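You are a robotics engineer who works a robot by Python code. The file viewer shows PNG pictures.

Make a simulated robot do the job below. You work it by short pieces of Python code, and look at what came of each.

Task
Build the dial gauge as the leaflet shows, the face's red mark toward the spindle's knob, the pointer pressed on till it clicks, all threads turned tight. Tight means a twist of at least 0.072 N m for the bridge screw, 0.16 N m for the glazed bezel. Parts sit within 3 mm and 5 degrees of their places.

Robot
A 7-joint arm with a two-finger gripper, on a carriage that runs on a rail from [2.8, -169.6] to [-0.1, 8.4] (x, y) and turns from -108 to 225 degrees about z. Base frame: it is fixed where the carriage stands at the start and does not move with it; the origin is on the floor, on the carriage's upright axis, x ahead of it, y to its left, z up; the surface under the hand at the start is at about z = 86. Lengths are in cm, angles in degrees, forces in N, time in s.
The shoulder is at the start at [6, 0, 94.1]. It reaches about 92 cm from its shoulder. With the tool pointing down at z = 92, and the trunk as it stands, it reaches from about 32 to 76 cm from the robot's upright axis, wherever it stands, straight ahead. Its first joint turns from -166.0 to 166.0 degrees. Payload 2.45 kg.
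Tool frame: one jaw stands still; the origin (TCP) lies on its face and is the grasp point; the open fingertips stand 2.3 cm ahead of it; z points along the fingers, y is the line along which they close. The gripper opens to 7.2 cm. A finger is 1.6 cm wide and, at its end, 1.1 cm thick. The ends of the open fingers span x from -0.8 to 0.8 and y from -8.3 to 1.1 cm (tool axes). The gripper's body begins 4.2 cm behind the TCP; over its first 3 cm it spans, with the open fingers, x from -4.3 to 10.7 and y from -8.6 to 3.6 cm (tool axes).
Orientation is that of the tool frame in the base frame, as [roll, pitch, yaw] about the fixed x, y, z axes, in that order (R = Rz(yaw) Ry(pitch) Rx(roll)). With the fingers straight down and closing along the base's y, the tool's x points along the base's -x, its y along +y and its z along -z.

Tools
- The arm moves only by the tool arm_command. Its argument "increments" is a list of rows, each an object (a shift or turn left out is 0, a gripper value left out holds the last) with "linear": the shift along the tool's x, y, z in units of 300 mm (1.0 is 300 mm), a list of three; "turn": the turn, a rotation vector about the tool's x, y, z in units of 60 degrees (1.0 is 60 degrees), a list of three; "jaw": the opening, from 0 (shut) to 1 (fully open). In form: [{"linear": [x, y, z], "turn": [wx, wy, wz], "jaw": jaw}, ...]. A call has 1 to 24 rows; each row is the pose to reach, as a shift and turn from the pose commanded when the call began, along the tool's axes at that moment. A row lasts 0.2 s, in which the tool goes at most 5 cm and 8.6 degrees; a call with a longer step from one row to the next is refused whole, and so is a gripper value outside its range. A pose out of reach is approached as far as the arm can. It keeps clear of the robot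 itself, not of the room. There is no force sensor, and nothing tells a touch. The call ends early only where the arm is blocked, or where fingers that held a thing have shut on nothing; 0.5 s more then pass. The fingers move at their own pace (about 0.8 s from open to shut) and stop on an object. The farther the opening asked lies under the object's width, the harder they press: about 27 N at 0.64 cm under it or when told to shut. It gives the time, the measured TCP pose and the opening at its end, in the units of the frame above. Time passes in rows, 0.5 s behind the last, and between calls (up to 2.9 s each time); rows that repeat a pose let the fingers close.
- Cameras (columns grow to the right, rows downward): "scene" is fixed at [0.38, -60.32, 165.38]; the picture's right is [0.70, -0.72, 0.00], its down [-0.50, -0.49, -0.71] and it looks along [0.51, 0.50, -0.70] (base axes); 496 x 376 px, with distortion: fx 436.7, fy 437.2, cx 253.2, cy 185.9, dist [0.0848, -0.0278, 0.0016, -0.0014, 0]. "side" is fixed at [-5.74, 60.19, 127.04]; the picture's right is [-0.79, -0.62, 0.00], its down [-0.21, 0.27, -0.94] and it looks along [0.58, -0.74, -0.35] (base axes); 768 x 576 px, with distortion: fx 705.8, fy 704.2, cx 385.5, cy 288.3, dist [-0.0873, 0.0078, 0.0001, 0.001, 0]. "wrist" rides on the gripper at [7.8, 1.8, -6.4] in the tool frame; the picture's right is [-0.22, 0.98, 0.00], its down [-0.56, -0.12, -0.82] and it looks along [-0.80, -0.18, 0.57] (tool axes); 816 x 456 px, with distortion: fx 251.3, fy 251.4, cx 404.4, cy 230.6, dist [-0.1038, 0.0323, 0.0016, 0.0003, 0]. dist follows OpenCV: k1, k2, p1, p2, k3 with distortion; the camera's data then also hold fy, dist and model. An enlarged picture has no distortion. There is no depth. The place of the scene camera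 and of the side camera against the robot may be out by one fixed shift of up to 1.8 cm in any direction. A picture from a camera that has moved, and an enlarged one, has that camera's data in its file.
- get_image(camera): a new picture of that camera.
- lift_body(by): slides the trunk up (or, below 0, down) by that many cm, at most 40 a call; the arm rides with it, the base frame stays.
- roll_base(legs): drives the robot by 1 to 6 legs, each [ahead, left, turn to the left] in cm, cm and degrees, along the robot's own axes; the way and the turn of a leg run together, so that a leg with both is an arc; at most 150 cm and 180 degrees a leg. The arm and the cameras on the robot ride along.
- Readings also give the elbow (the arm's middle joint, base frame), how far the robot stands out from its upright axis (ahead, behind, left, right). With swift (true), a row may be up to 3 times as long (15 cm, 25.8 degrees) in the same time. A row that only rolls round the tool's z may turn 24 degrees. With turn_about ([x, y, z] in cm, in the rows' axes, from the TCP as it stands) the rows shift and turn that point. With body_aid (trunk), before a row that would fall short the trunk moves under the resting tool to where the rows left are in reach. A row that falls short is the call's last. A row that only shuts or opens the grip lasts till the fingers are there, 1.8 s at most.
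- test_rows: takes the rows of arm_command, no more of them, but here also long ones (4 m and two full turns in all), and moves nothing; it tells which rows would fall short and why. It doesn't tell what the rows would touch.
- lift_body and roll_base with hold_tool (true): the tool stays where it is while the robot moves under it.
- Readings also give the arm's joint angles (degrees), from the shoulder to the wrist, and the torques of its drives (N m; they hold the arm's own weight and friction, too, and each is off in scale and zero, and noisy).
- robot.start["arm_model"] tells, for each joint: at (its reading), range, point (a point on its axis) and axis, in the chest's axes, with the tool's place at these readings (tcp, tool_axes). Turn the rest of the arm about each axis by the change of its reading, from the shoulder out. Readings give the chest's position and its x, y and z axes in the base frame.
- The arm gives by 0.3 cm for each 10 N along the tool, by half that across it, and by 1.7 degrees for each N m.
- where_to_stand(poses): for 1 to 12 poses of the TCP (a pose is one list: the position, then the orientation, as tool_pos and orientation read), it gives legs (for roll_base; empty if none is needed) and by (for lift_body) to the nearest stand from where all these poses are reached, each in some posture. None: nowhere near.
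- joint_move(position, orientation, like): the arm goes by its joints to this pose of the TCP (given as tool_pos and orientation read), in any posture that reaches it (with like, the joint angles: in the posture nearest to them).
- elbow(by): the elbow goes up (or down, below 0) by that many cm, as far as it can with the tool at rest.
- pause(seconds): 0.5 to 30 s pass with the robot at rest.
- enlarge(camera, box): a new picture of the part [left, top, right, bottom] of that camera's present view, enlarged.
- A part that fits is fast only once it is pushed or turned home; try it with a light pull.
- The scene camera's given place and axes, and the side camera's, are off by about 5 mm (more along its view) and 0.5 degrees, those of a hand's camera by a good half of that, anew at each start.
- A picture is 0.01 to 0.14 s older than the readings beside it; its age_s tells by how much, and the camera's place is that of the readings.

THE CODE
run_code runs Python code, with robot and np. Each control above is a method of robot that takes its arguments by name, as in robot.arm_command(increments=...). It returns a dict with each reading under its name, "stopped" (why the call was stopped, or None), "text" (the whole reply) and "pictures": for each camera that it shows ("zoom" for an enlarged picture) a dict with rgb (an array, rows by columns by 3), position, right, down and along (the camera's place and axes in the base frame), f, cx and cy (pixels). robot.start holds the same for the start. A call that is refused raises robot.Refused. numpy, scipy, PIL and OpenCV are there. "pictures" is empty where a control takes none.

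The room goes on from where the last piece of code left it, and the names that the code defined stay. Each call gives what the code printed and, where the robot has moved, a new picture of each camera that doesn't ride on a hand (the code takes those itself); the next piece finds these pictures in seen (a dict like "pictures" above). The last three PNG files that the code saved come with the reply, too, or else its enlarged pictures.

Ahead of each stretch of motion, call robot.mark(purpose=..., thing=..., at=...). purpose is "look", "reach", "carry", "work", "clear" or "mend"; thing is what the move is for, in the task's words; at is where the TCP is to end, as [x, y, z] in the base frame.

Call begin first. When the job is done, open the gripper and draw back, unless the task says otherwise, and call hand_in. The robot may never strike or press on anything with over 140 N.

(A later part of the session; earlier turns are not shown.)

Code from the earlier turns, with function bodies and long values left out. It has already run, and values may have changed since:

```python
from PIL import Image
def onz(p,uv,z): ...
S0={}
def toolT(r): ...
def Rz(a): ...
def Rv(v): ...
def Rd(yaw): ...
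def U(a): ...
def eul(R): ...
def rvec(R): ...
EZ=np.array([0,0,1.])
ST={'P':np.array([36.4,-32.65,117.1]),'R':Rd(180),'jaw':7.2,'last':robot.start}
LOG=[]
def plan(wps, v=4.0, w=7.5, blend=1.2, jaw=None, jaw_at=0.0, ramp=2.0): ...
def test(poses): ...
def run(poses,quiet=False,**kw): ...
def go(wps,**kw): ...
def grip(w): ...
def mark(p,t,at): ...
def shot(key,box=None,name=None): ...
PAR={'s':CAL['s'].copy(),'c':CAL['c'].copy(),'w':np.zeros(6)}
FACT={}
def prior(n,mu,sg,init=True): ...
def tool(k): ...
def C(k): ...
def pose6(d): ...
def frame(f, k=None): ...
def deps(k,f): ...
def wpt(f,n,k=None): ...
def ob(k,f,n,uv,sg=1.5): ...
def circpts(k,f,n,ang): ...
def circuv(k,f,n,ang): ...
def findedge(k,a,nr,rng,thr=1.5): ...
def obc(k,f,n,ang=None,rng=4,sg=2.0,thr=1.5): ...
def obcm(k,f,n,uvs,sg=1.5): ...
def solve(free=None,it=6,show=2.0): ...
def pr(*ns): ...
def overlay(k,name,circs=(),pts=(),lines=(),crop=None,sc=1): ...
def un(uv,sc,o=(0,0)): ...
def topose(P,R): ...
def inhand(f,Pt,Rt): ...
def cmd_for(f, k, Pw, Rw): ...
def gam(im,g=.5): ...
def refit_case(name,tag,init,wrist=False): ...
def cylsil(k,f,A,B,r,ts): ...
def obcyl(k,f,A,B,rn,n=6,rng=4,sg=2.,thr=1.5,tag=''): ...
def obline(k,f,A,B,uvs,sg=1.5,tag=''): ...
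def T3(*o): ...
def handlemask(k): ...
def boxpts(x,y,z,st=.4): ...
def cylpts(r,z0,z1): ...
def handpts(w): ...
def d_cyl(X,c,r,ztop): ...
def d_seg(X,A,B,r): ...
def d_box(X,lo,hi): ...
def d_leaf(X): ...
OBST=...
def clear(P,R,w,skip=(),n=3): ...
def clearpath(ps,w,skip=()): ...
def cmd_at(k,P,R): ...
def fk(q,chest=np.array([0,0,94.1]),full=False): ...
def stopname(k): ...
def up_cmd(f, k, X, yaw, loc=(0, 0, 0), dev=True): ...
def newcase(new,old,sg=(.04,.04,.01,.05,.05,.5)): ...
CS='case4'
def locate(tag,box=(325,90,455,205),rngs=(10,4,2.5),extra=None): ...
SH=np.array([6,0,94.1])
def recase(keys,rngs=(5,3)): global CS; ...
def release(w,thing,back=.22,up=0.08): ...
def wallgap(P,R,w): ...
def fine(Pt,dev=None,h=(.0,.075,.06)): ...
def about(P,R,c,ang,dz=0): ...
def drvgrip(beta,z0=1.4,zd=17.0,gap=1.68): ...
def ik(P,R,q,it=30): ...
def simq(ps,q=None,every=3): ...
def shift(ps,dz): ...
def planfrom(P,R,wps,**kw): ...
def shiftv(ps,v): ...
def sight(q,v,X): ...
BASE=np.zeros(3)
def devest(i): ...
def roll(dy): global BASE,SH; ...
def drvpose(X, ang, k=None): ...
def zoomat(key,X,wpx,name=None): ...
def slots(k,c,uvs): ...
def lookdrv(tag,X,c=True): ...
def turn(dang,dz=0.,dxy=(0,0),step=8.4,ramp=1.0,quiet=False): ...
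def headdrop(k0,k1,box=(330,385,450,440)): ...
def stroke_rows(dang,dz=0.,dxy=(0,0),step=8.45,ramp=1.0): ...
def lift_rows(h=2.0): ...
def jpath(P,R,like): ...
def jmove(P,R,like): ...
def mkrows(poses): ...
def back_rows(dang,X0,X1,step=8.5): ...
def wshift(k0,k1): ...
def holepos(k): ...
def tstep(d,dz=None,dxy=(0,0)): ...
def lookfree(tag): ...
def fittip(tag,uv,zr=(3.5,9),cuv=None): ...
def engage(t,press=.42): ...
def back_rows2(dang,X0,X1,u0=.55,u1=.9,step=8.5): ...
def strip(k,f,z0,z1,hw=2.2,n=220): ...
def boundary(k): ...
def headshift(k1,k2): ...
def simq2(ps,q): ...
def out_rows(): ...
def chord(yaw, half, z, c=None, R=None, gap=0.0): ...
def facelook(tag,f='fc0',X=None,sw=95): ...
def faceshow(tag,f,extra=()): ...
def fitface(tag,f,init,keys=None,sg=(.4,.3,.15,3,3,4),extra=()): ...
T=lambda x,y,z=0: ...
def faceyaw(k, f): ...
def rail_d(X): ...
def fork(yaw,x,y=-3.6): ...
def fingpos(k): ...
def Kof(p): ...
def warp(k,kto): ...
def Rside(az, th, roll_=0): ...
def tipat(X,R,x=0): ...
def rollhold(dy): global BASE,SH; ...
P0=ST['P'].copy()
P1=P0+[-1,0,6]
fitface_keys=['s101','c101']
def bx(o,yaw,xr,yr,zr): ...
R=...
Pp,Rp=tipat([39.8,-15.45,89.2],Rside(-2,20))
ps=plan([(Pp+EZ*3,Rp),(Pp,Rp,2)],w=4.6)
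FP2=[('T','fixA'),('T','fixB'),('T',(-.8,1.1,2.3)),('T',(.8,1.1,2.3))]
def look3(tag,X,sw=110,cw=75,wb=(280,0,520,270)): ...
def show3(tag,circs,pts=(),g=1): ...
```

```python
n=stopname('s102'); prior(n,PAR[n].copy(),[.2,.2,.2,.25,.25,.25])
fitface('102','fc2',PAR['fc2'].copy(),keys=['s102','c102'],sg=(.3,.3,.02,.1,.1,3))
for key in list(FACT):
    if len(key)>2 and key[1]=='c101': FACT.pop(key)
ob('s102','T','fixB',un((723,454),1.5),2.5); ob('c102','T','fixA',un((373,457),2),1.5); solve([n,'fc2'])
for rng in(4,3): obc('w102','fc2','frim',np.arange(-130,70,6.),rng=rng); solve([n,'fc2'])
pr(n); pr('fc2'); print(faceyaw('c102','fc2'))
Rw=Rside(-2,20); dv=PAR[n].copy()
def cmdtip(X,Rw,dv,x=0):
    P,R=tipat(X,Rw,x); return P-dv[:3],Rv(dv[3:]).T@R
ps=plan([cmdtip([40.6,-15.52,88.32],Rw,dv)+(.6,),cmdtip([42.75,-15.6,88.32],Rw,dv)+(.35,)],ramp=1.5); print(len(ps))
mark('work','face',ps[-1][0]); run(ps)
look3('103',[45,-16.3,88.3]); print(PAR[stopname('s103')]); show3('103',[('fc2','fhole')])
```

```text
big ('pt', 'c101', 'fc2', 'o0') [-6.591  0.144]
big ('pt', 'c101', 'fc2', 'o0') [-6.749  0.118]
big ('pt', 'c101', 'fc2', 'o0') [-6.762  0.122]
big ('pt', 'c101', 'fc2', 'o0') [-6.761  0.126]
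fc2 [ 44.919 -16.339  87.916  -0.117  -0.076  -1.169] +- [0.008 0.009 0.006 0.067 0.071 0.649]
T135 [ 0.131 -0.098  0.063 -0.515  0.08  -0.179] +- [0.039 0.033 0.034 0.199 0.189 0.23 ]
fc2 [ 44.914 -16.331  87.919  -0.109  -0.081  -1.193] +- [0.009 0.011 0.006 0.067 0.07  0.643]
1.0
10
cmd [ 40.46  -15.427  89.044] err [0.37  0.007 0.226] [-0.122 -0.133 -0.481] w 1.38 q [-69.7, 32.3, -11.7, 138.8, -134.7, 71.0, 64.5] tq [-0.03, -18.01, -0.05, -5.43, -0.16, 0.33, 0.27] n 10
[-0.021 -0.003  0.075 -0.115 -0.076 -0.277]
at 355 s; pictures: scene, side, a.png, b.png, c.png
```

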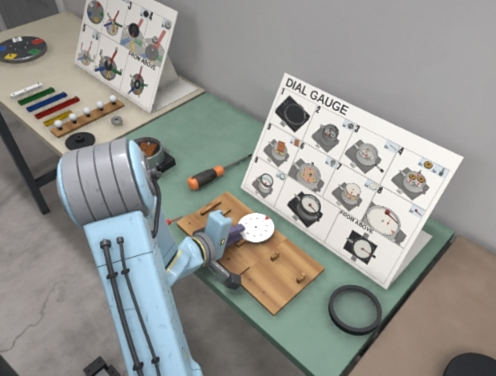

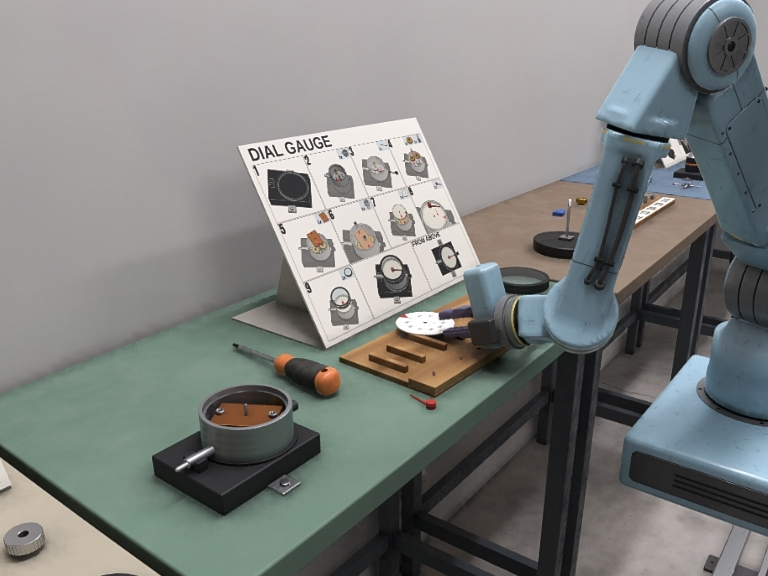

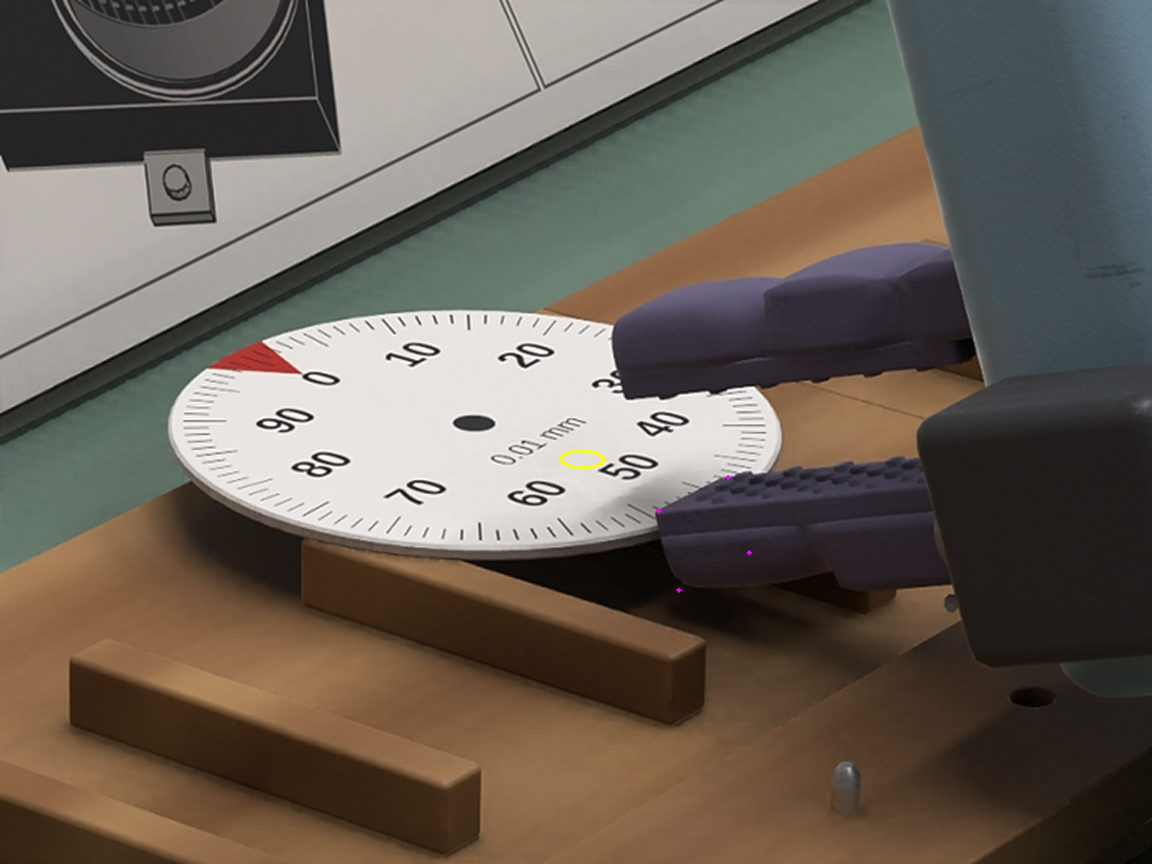

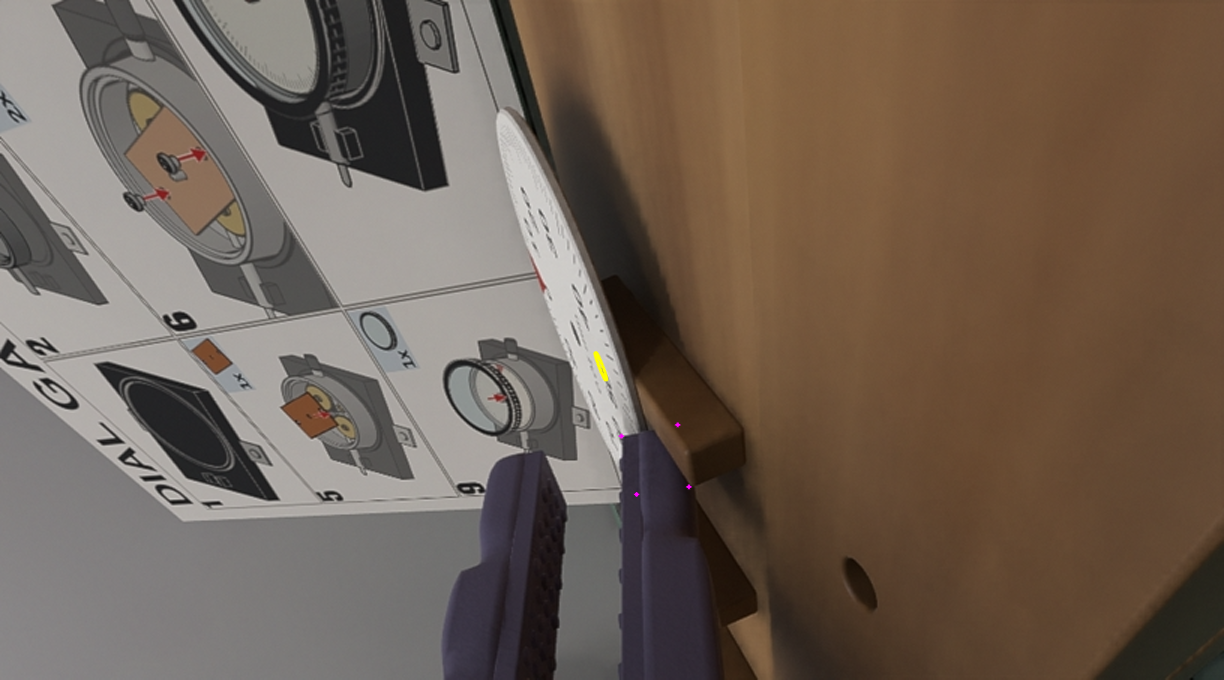

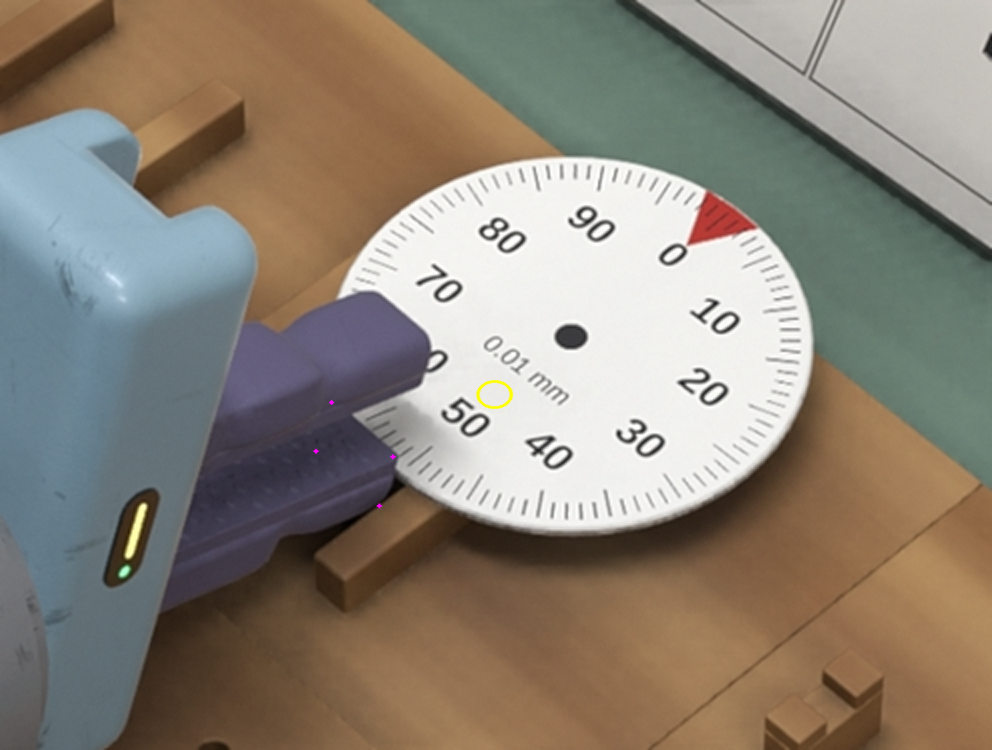

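```python
fitface('103','fc3',np.array([46.7,-16.4,87.93,0,0,0]),keys=['s103','c103'],sg=(.3,.3,.2,3,3,3))
n=stopname('s103'); prior(n,PAR[n]+[.15,-.05,.04,-.1,0,0],[.1,.1,.1,.2,.2,.2]); ob('s103','T','fixB',un((656,511),1.5),2.5); ob('c103','T','fixA',un((397,456),2),1.5); solve([n]); pr(n); dv=PAR[n].copy(); print(wpt('T',(0,0,2.3),'s103'))
print(onz(C('w103'),un((616,276),1.5),86.78))
assert PAR['fc3'][0]>46.6
P0=ST['P'].copy(); run([(P0+[-.15,0,-.0],ST['R'],None),(P0+[-.33,0,-.0],ST['R'],None),(P0+[-.4,0,.0],ST['R'],None)])
look3('104',[45,-16.3,88.3]); print(PAR[stopname('s104')]); show3('104',[('fc3','fhole')])
```

```text
fc3 [ 46.718 -16.407  87.918  -0.237  -0.176  -0.493] +- [0.011 0.012 0.009 0.138 0.142 0.819]
T136 [ 0.054 -0.043  0.055 -0.217 -0.063 -0.274] +- [0.04  0.043 0.045 0.2   0.199 0.199]
[ 42.675 -15.545  88.317]
[ 46.512 -17.279  86.78 ]
cmd [ 40.06  -15.427  89.044] err [0.24  0.017 0.106] [-0.115  0.067 -0.579] w 1.38 q [-70.1, 32.2, -11.4, 139.2, -134.3, 71.3, 64.5] tq [-1.19, -21.13, 0.21, -5.4, -0.12, 0.83, 0.19] n 3
[-0.092  0.006  0.002 -0.127  0.027 -0.279]
at 356 s; pictures: scene, side, a.png, b.png, c.png
```

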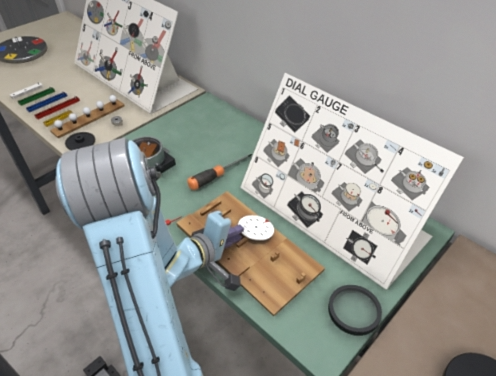

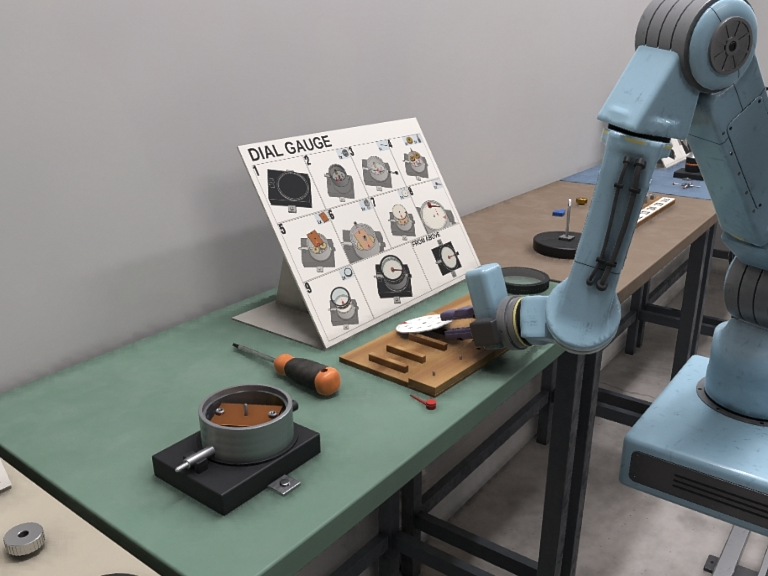

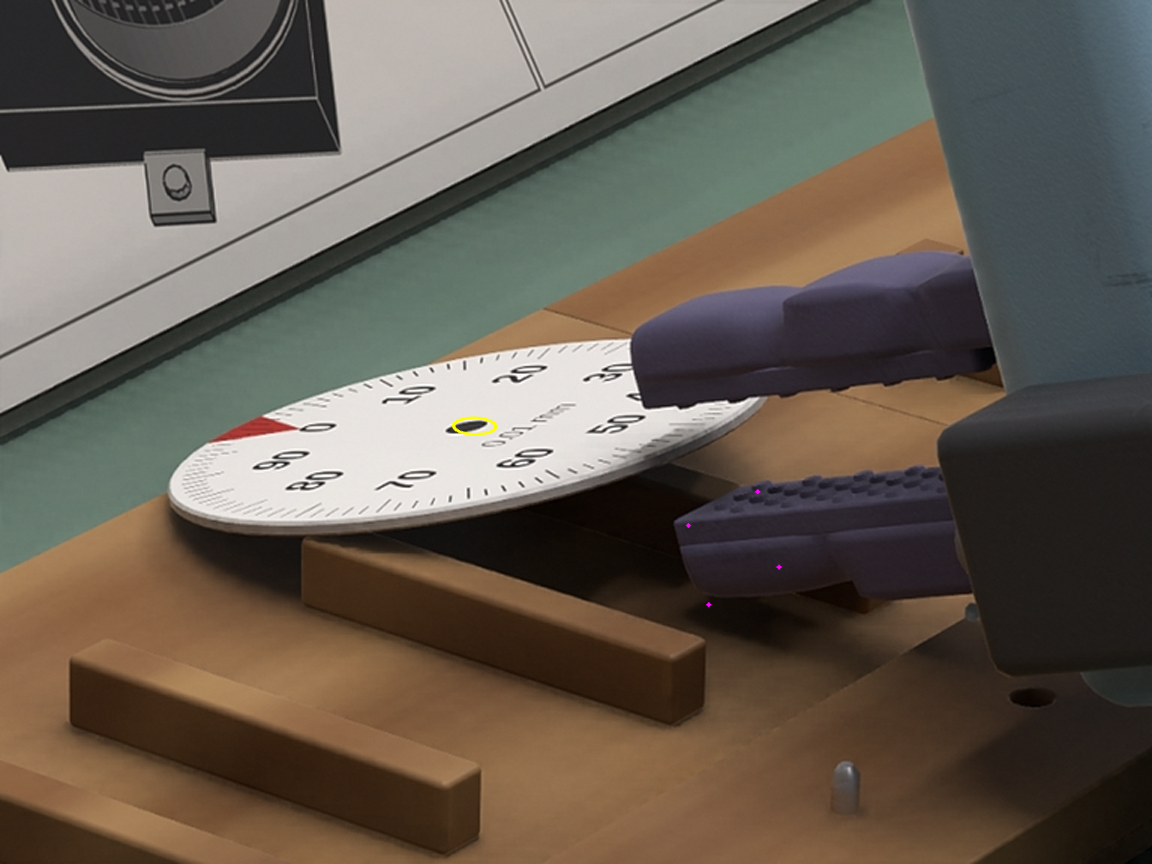

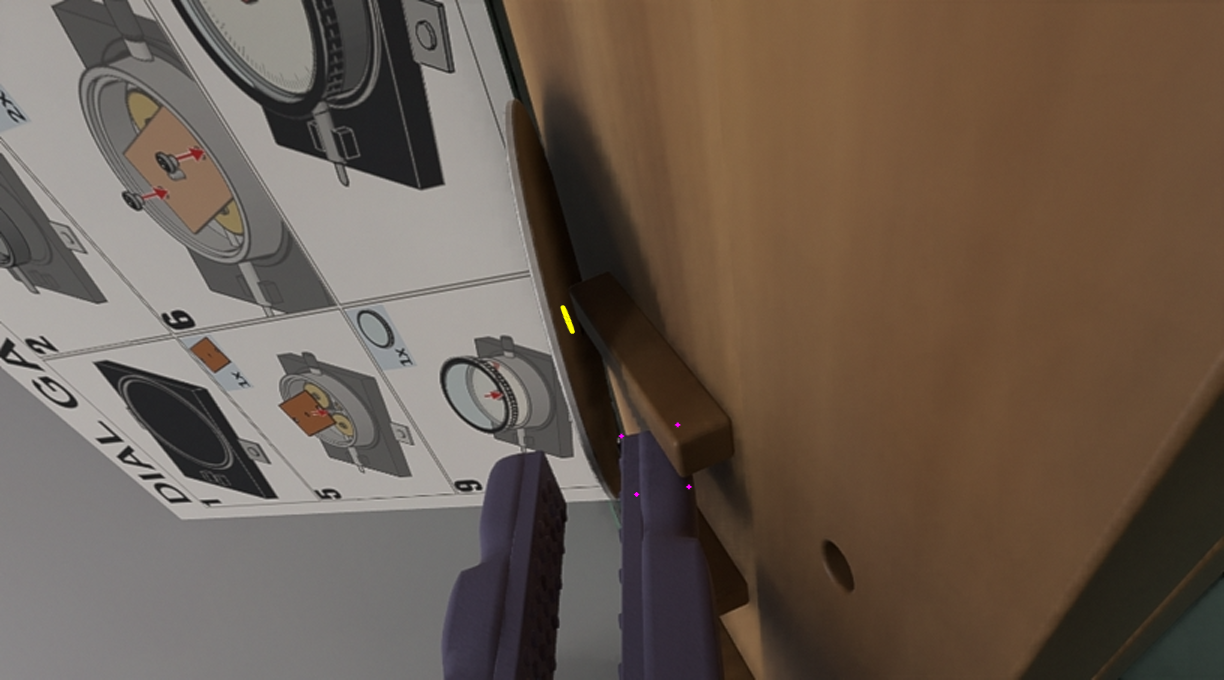

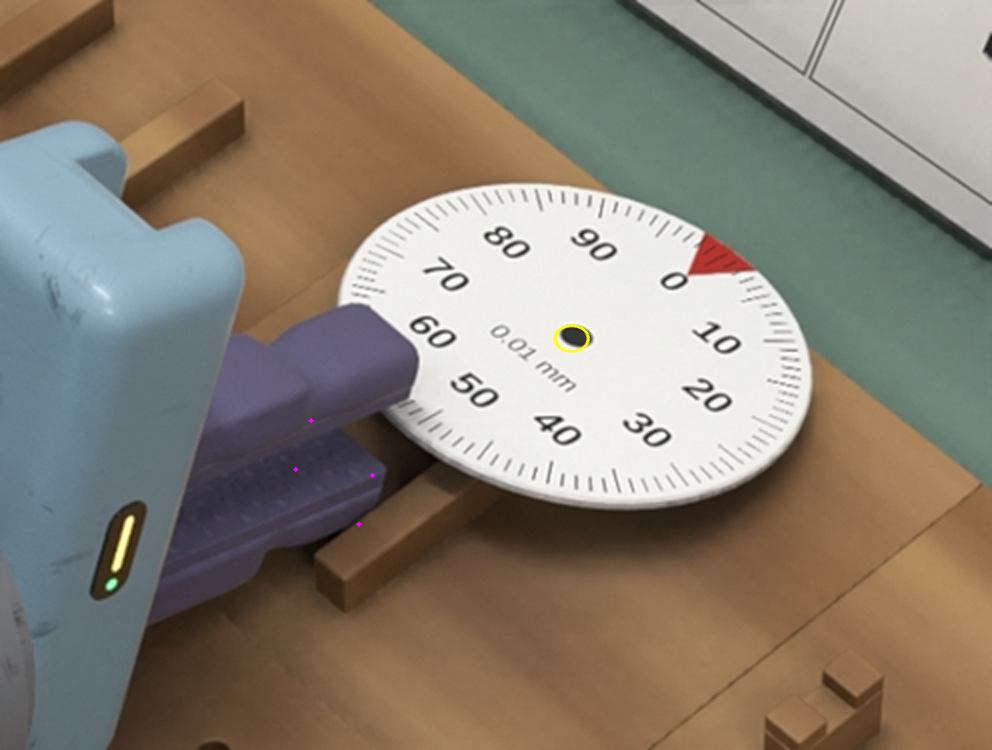

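```python
fitface('104','fc4',np.array([46.78,-16.4,87.85,0,15,0]),keys=['s104','c104'],sg=(.3,.3,.2,3,3,3)); print(faceyaw('c104','fc4'))
n=stopname('s104'); prior(n,PAR[n]+[.15,-.05,.04,-.1,0,0],[.1,.1,.1,.2,.2,.2]); ob('s104','T','fixB',un((675,521),1.5),2.5); ob('c104','T','fixA',un((386,469),2),1.5); solve([n]); pr(n); dv=PAR[n].copy(); print(wpt('T',(0,0,2.3),'s104'))
Pf,Rf=frame('fc4')
def edgepose(az,d,xo,extra=0.,below=0.):
    nz=Rf[:,2]; z=U(az)-nz*(U(az)@nz); z/=np.linalg.norm(z); y=-nz; x=np.cross(y,z); R=np.c_[x,y,z]
    X=Pf-nz*(.16+below)-z*(4.15-d)-x*xo
    return tipat(X,R@Rv([-extra,0,0]))
for az,xo,ex in[(-2,.8,0),(-6,.55,0),(-10,.3,0),(-13,0.1,0),(-10,.3,2),(-6,.55,2)]:
    P,R=edgepose(az,.8,xo,ex); print(az,xo,ex,np.round(P+R[:,2]*2.3,2),np.round(np.degrees(np.arcsin(-R[2,2])),1),clear(P,R,1.4,(),5))
show3('104',[('fc4','frim')],[('fc4','fred')])
```

```text
fc4 [ 46.809 -16.416  87.851   0.171  14.608  -0.635] +- [0.013 0.013 0.009 0.126 0.119 0.882]
0.75
T137 [ 0.139 -0.053 -0.006 -0.231  0.029 -0.277] +- [0.041 0.045 0.045 0.2   0.199 0.199]
[ 42.359 -15.555  88.253]
-2 0.8 0 [ 43.56 -15.5   88.54] 14.6 [(0.28, 'fix', 'rail2'), (0.38, 'cam', 'tray'), (0.39, 'box', 'pins'), (0.52, 'body', 'strip'), (0.59, 'fix', 'tray')]
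-6 0.55 0 [ 43.6  -15.51  88.52] 14.5 [(0.05, 'box', 'pins'), (0.27, 'fix', 'rail2'), (0.46, 'body', 'strip'), (0.53, 'cam', 'tray'), (0.56, 'fix', 'tray')]
-10 0.3 0 [ 43.63 -15.52  88.52] 14.4 [(-0.05, 'box', 'pins'), (0.27, 'fix', 'rail2'), (0.4, 'body', 'strip'), (0.54, 'fix', 'tray'), (0.63, 'box', 'strip')]
-13 0.1 0 [ 43.64 -15.54  88.51] 14.2 [(-0.02, 'box', 'pins'), (0.25, 'fix', 'rail2'), (0.36, 'body', 'strip'), (0.53, 'fix', 'tray'), (0.55, 'box', 'strip')]
-10 0.3 2 [ 43.63 -15.52  88.52] 16.4 [(0.2, 'box', 'pins'), (0.27, 'fix', 'rail2'), (0.55, 'fix', 'tray'), (0.64, 'body', 'strip'), (0.88, 'box', 'strip')]
-6 0.55 2 [ 43.6  -15.51  88.52] 16.5 [(0.27, 'fix', 'rail2'), (0.3, 'box', 'pins'), (0.57, 'fix', 'tray'), (0.7, 'body', 'strip'), (0.81, 'cam', 'tray')]
at 356 s; pictures: a.png, b.png, c.png
```

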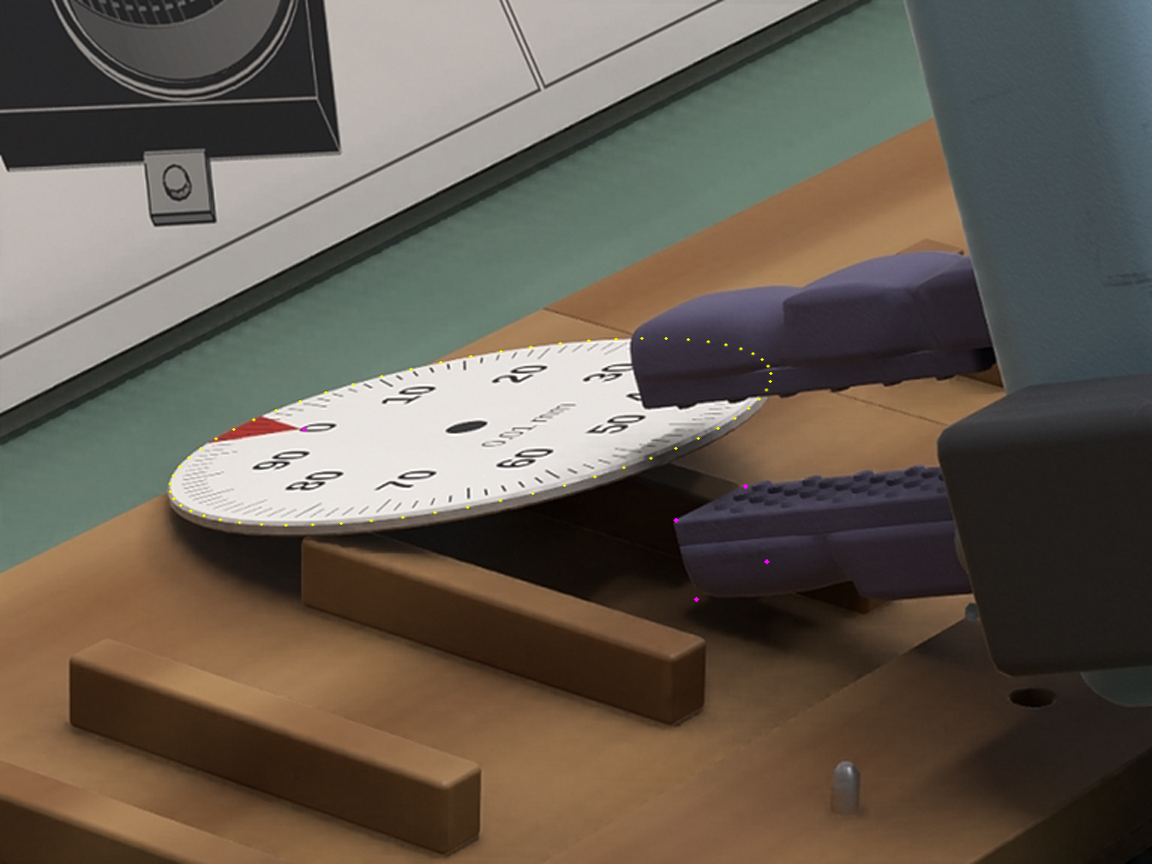

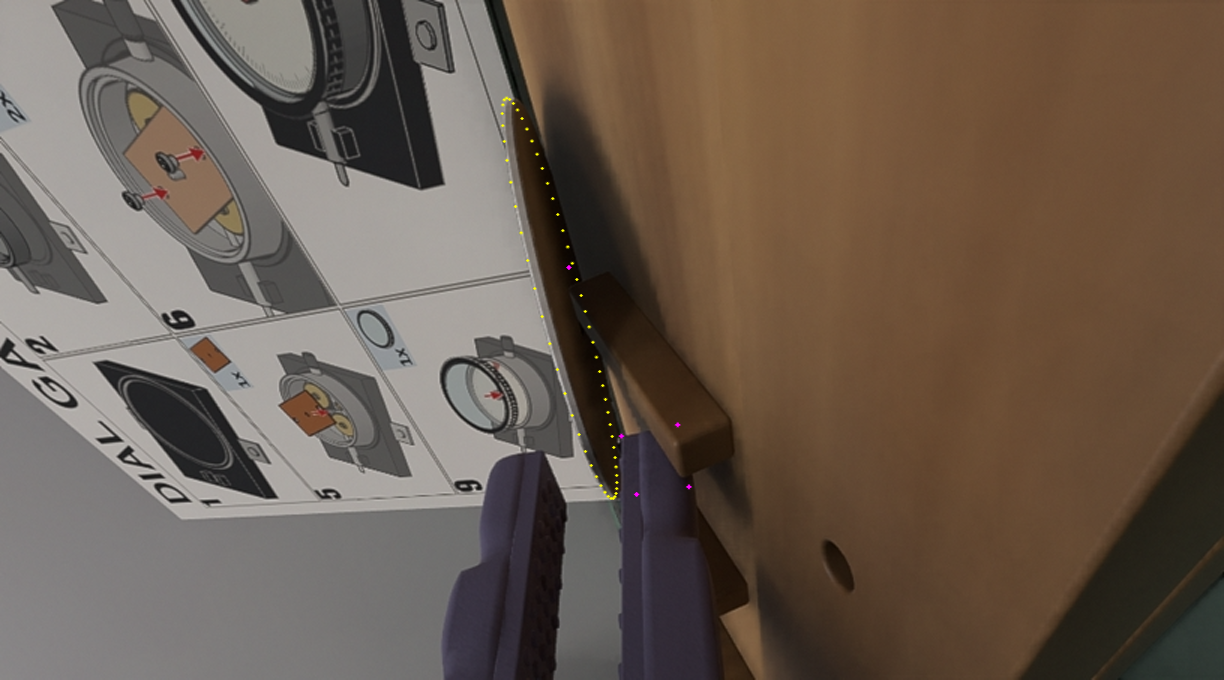

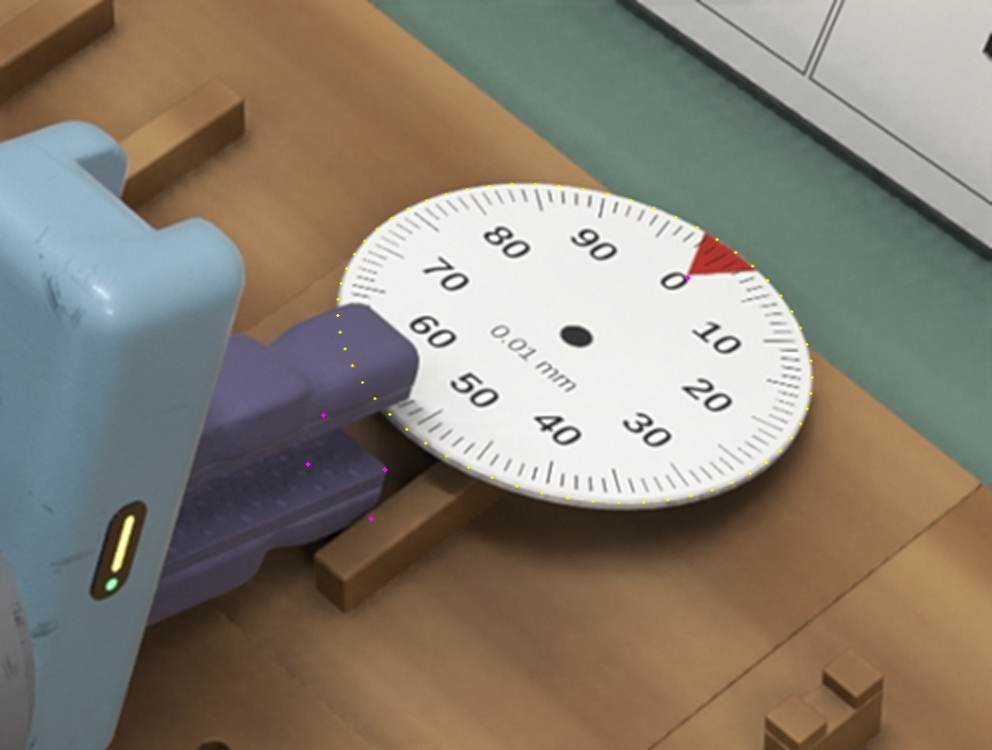

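```python
def cm(PR): return PR[0]-dv[:3],Rv(dv[3:]).T@PR[1]
G=edgepose(-7,.85,.45,2.5,-.12); print(clear(*G,1.4,(),4))
ps=plan([cm(edgepose(-6,.5,.5,4,.2))+(.5,),cm(G)+(.3,)],ramp=1.); print(len(ps),clearpath([(P+dv[:3],R,0) for P,R,_ in ps],1.4))
mark('reach','face',ps[-1][0]); run(ps+[ps[-1][:2]+(0.,)])
look3('105',[45,-16.3,88.3]); print(PAR[stopname('s105')]); show3('105',[('fc4','frim')])
```

```text
[(0.23, 'fix', 'rail2'), (0.45, 'box', 'pins'), (0.68, 'fix', 'tray'), (0.85, 'body', 'strip')]
5 ((0.21, 'fix', 'rail2'), 0)
cmd [ 41.366 -15.216  89.305] err [0.314 0.036 0.135] [-0.025 -0.316 -0.369] w 0.21 q [-71.1, 34.5, -12.9, 135.3, -129.1, 73.8, 59.7] tq [-0.76, -20.88, -0.24, -6.08, -0.21, 0.82, 0.21] n 6
[-0.069  0.032  0.05  -0.017 -0.198 -0.151]
at 358 s; pictures: scene, side, a.png, b.png, c.png
```

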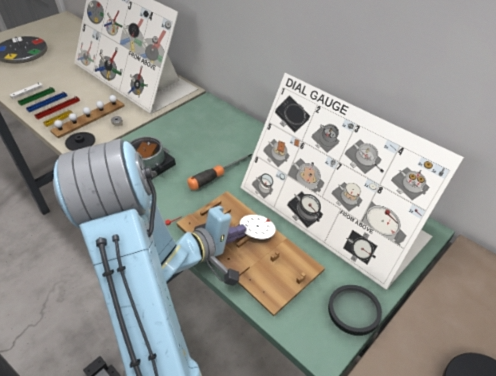

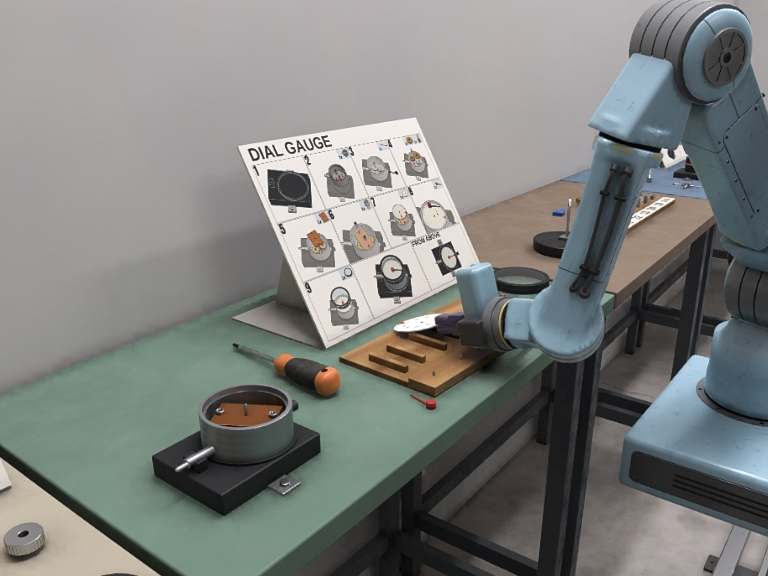

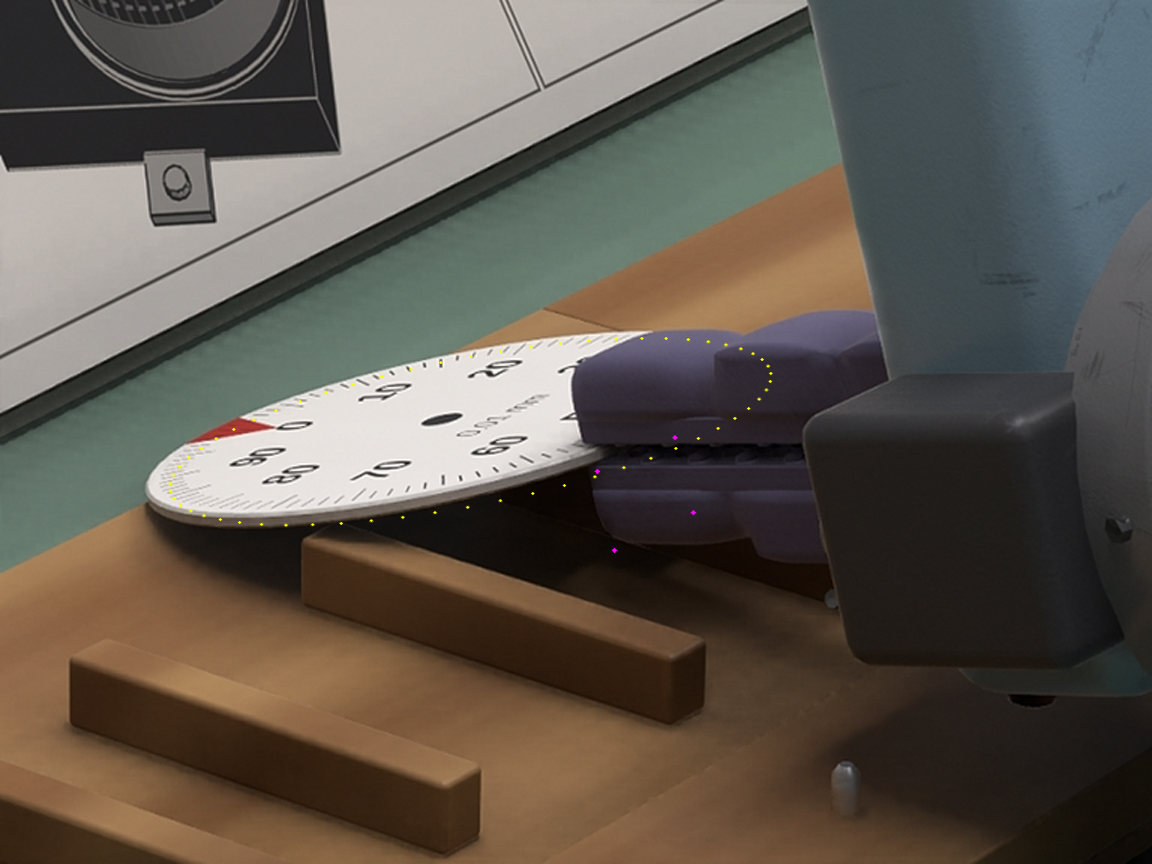

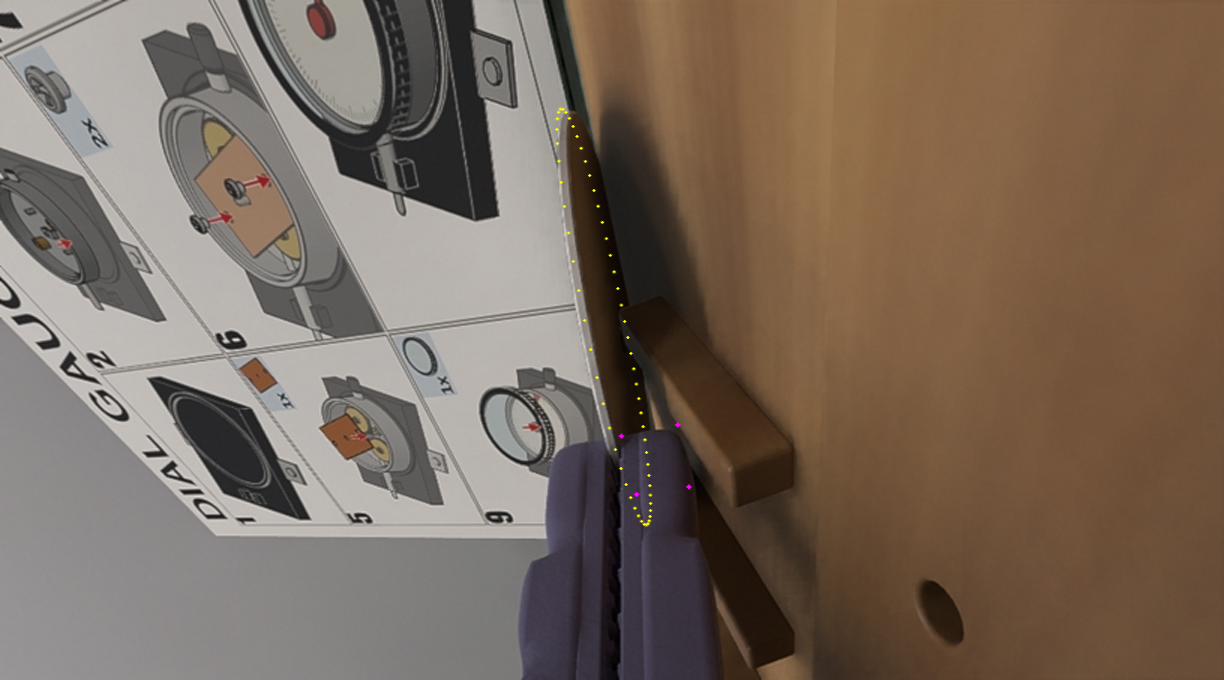

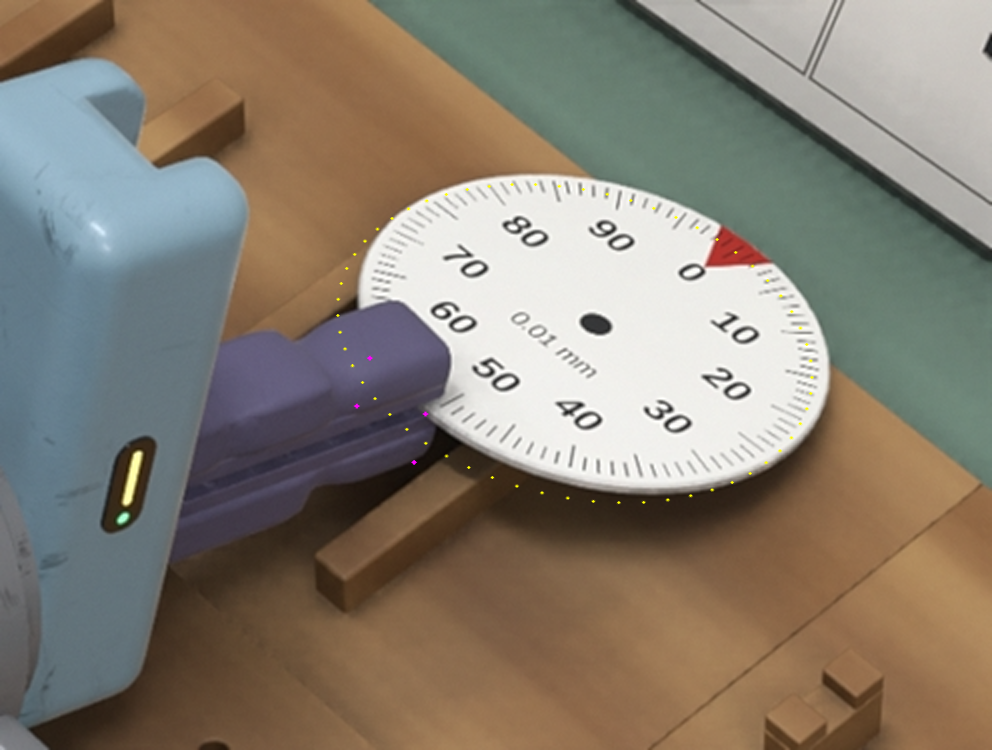

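```python
n=stopname('s105'); prior(n,PAR[n]+[.2,-.05,.02,-.1,0,0],[.07,.07,.07,.2,.2,.2]); PAR[n]+=[.2,-.05,.02,-.1,0,0]; ob('s105','T','fixB',un((590,464),1.5),2.5); solve([n])
prior('tmpf2',[47.25,-16.38,87.85,0,15.5,0],[1]*6)
fitface('105','Hf8',inhand('tmpf2',*tool('s105')),keys=['s105','c105'],sg=(.3,.3,.3,3,3,3)); pr(n)
P0=ST['P'].copy(); mark('carry','face',[43.4,25.8,94]); run(plan([(P0+[-.3,0,2.2],None,.9)],ramp=1.5))
look3('106',[45.5,-16.3,90.3]); n=stopname('s106'); prior(n,PAR[n]+[.2,-.05,.02,-.1,0,0],[.07,.07,.07,.2,.2,.2]); solve([n]); show3('106',[('Hf8','frim')])
```

```text
big ('pt', 's105', 'Hf8', 'fred') [4.306 0.298]
Hf8 [  0.483  -0.2     6.055 -89.112   0.106  97.379] +- [0.013 0.007 0.015 0.134 0.204 0.78 ]
T138 [ 0.108 -0.036  0.076 -0.118 -0.198 -0.155] +- [0.05  0.06  0.046 0.2   0.199 0.2  ]
cmd [ 41.066 -15.216  91.505] err [0.314 0.116 0.065] [-0.101 -0.105 -0.474] w 0.21 q [-71.7, 31.0, -13.1, 135.2, -127.0, 73.1, 55.9] tq [-1.4, -20.2, 0.33, -6.58, -0.28, 0.77, 0.25] n 4
at 359 s; pictures: scene, side, a.png, b.png, c.png
```

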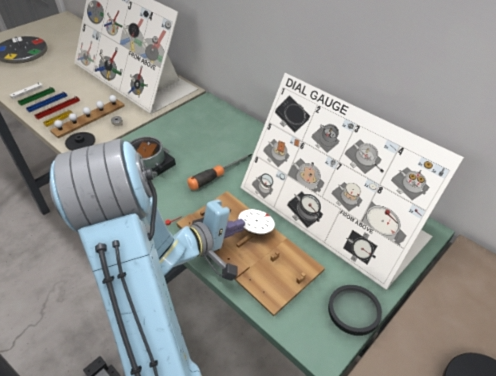

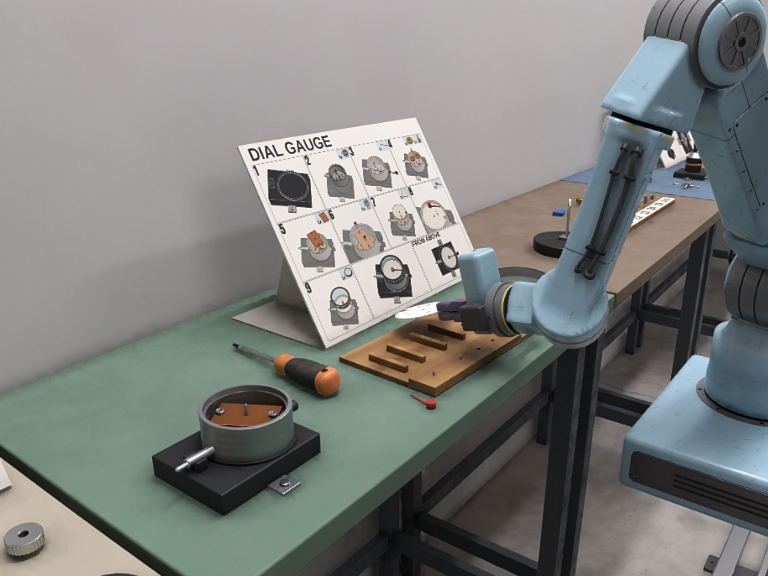

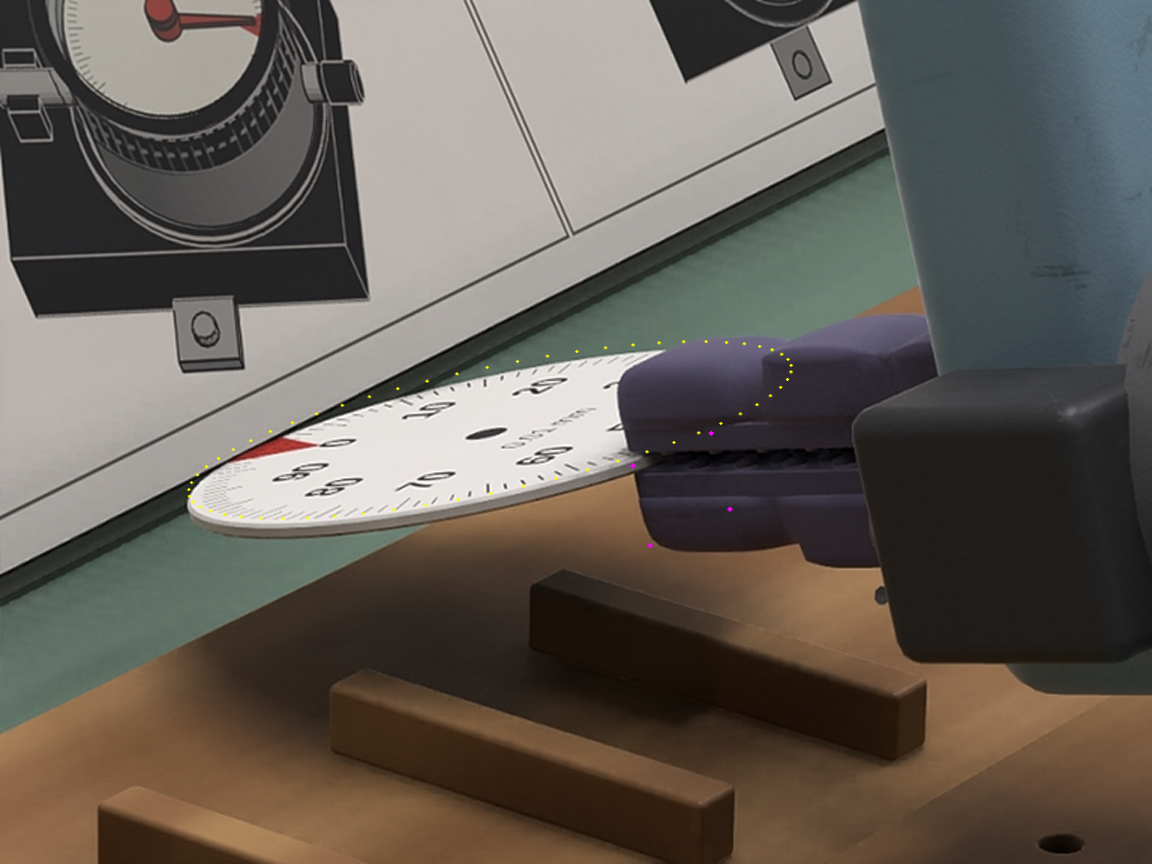

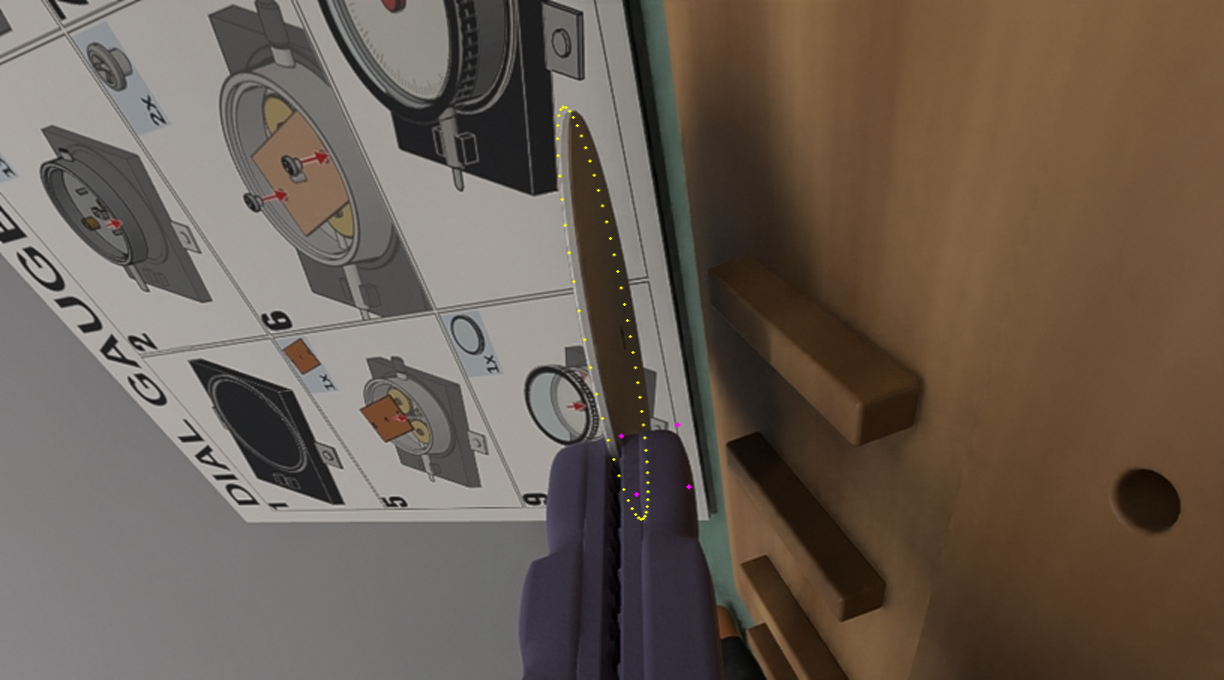

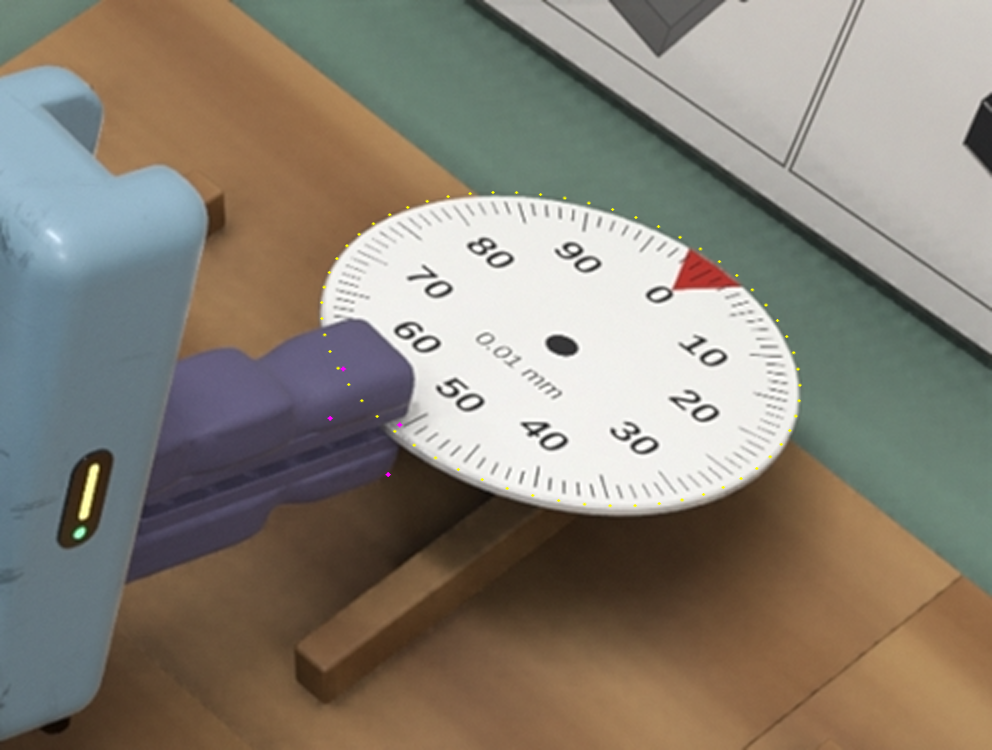

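```python
P0=ST['P'].copy(); ps=plan([(P0+[0,-1,2.5],Rz(-3)@ST['R'],2),(P0+[1,-4.5,6.],Rz(-35)@ST['R'],2.5)],w=6); print(test(ps),clearpath(ps,.2))
run(ps); roll(46)
zoomat('s107',wpt(CS,(0,0,3)),130); zoomat('c107',wpt(CS,(0,0,3)),62); shot('w107',[280,0,520,270]); overlay('w107','b.png',[('Hf8','frim'),(CS,'rimo')],FP2,sc=1.5)
```

```text
every row is in reach ((2.35, 'fix', 'rail2'), 0)
cmd [ 42.066 -19.716  97.505] err [ 0.194 -0.034  0.045] [ 0.073 -0.088 -0.176] w 0.21 q [-71.1, 28.3, -16.7, 120.7, -94.9, 87.7, 28.6] tq [-0.62, -21.18, -0.34, -8.45, -0.61, 0.44, 0.28] n 9
rolled [-0.53 46.14  0.  ] [0.02, 2.32, -0.2] None 364.3 [-0.2    0.1    0.004 -0.072 -0.125  0.129]
at 364 s; pictures: scene, side, b.png
```

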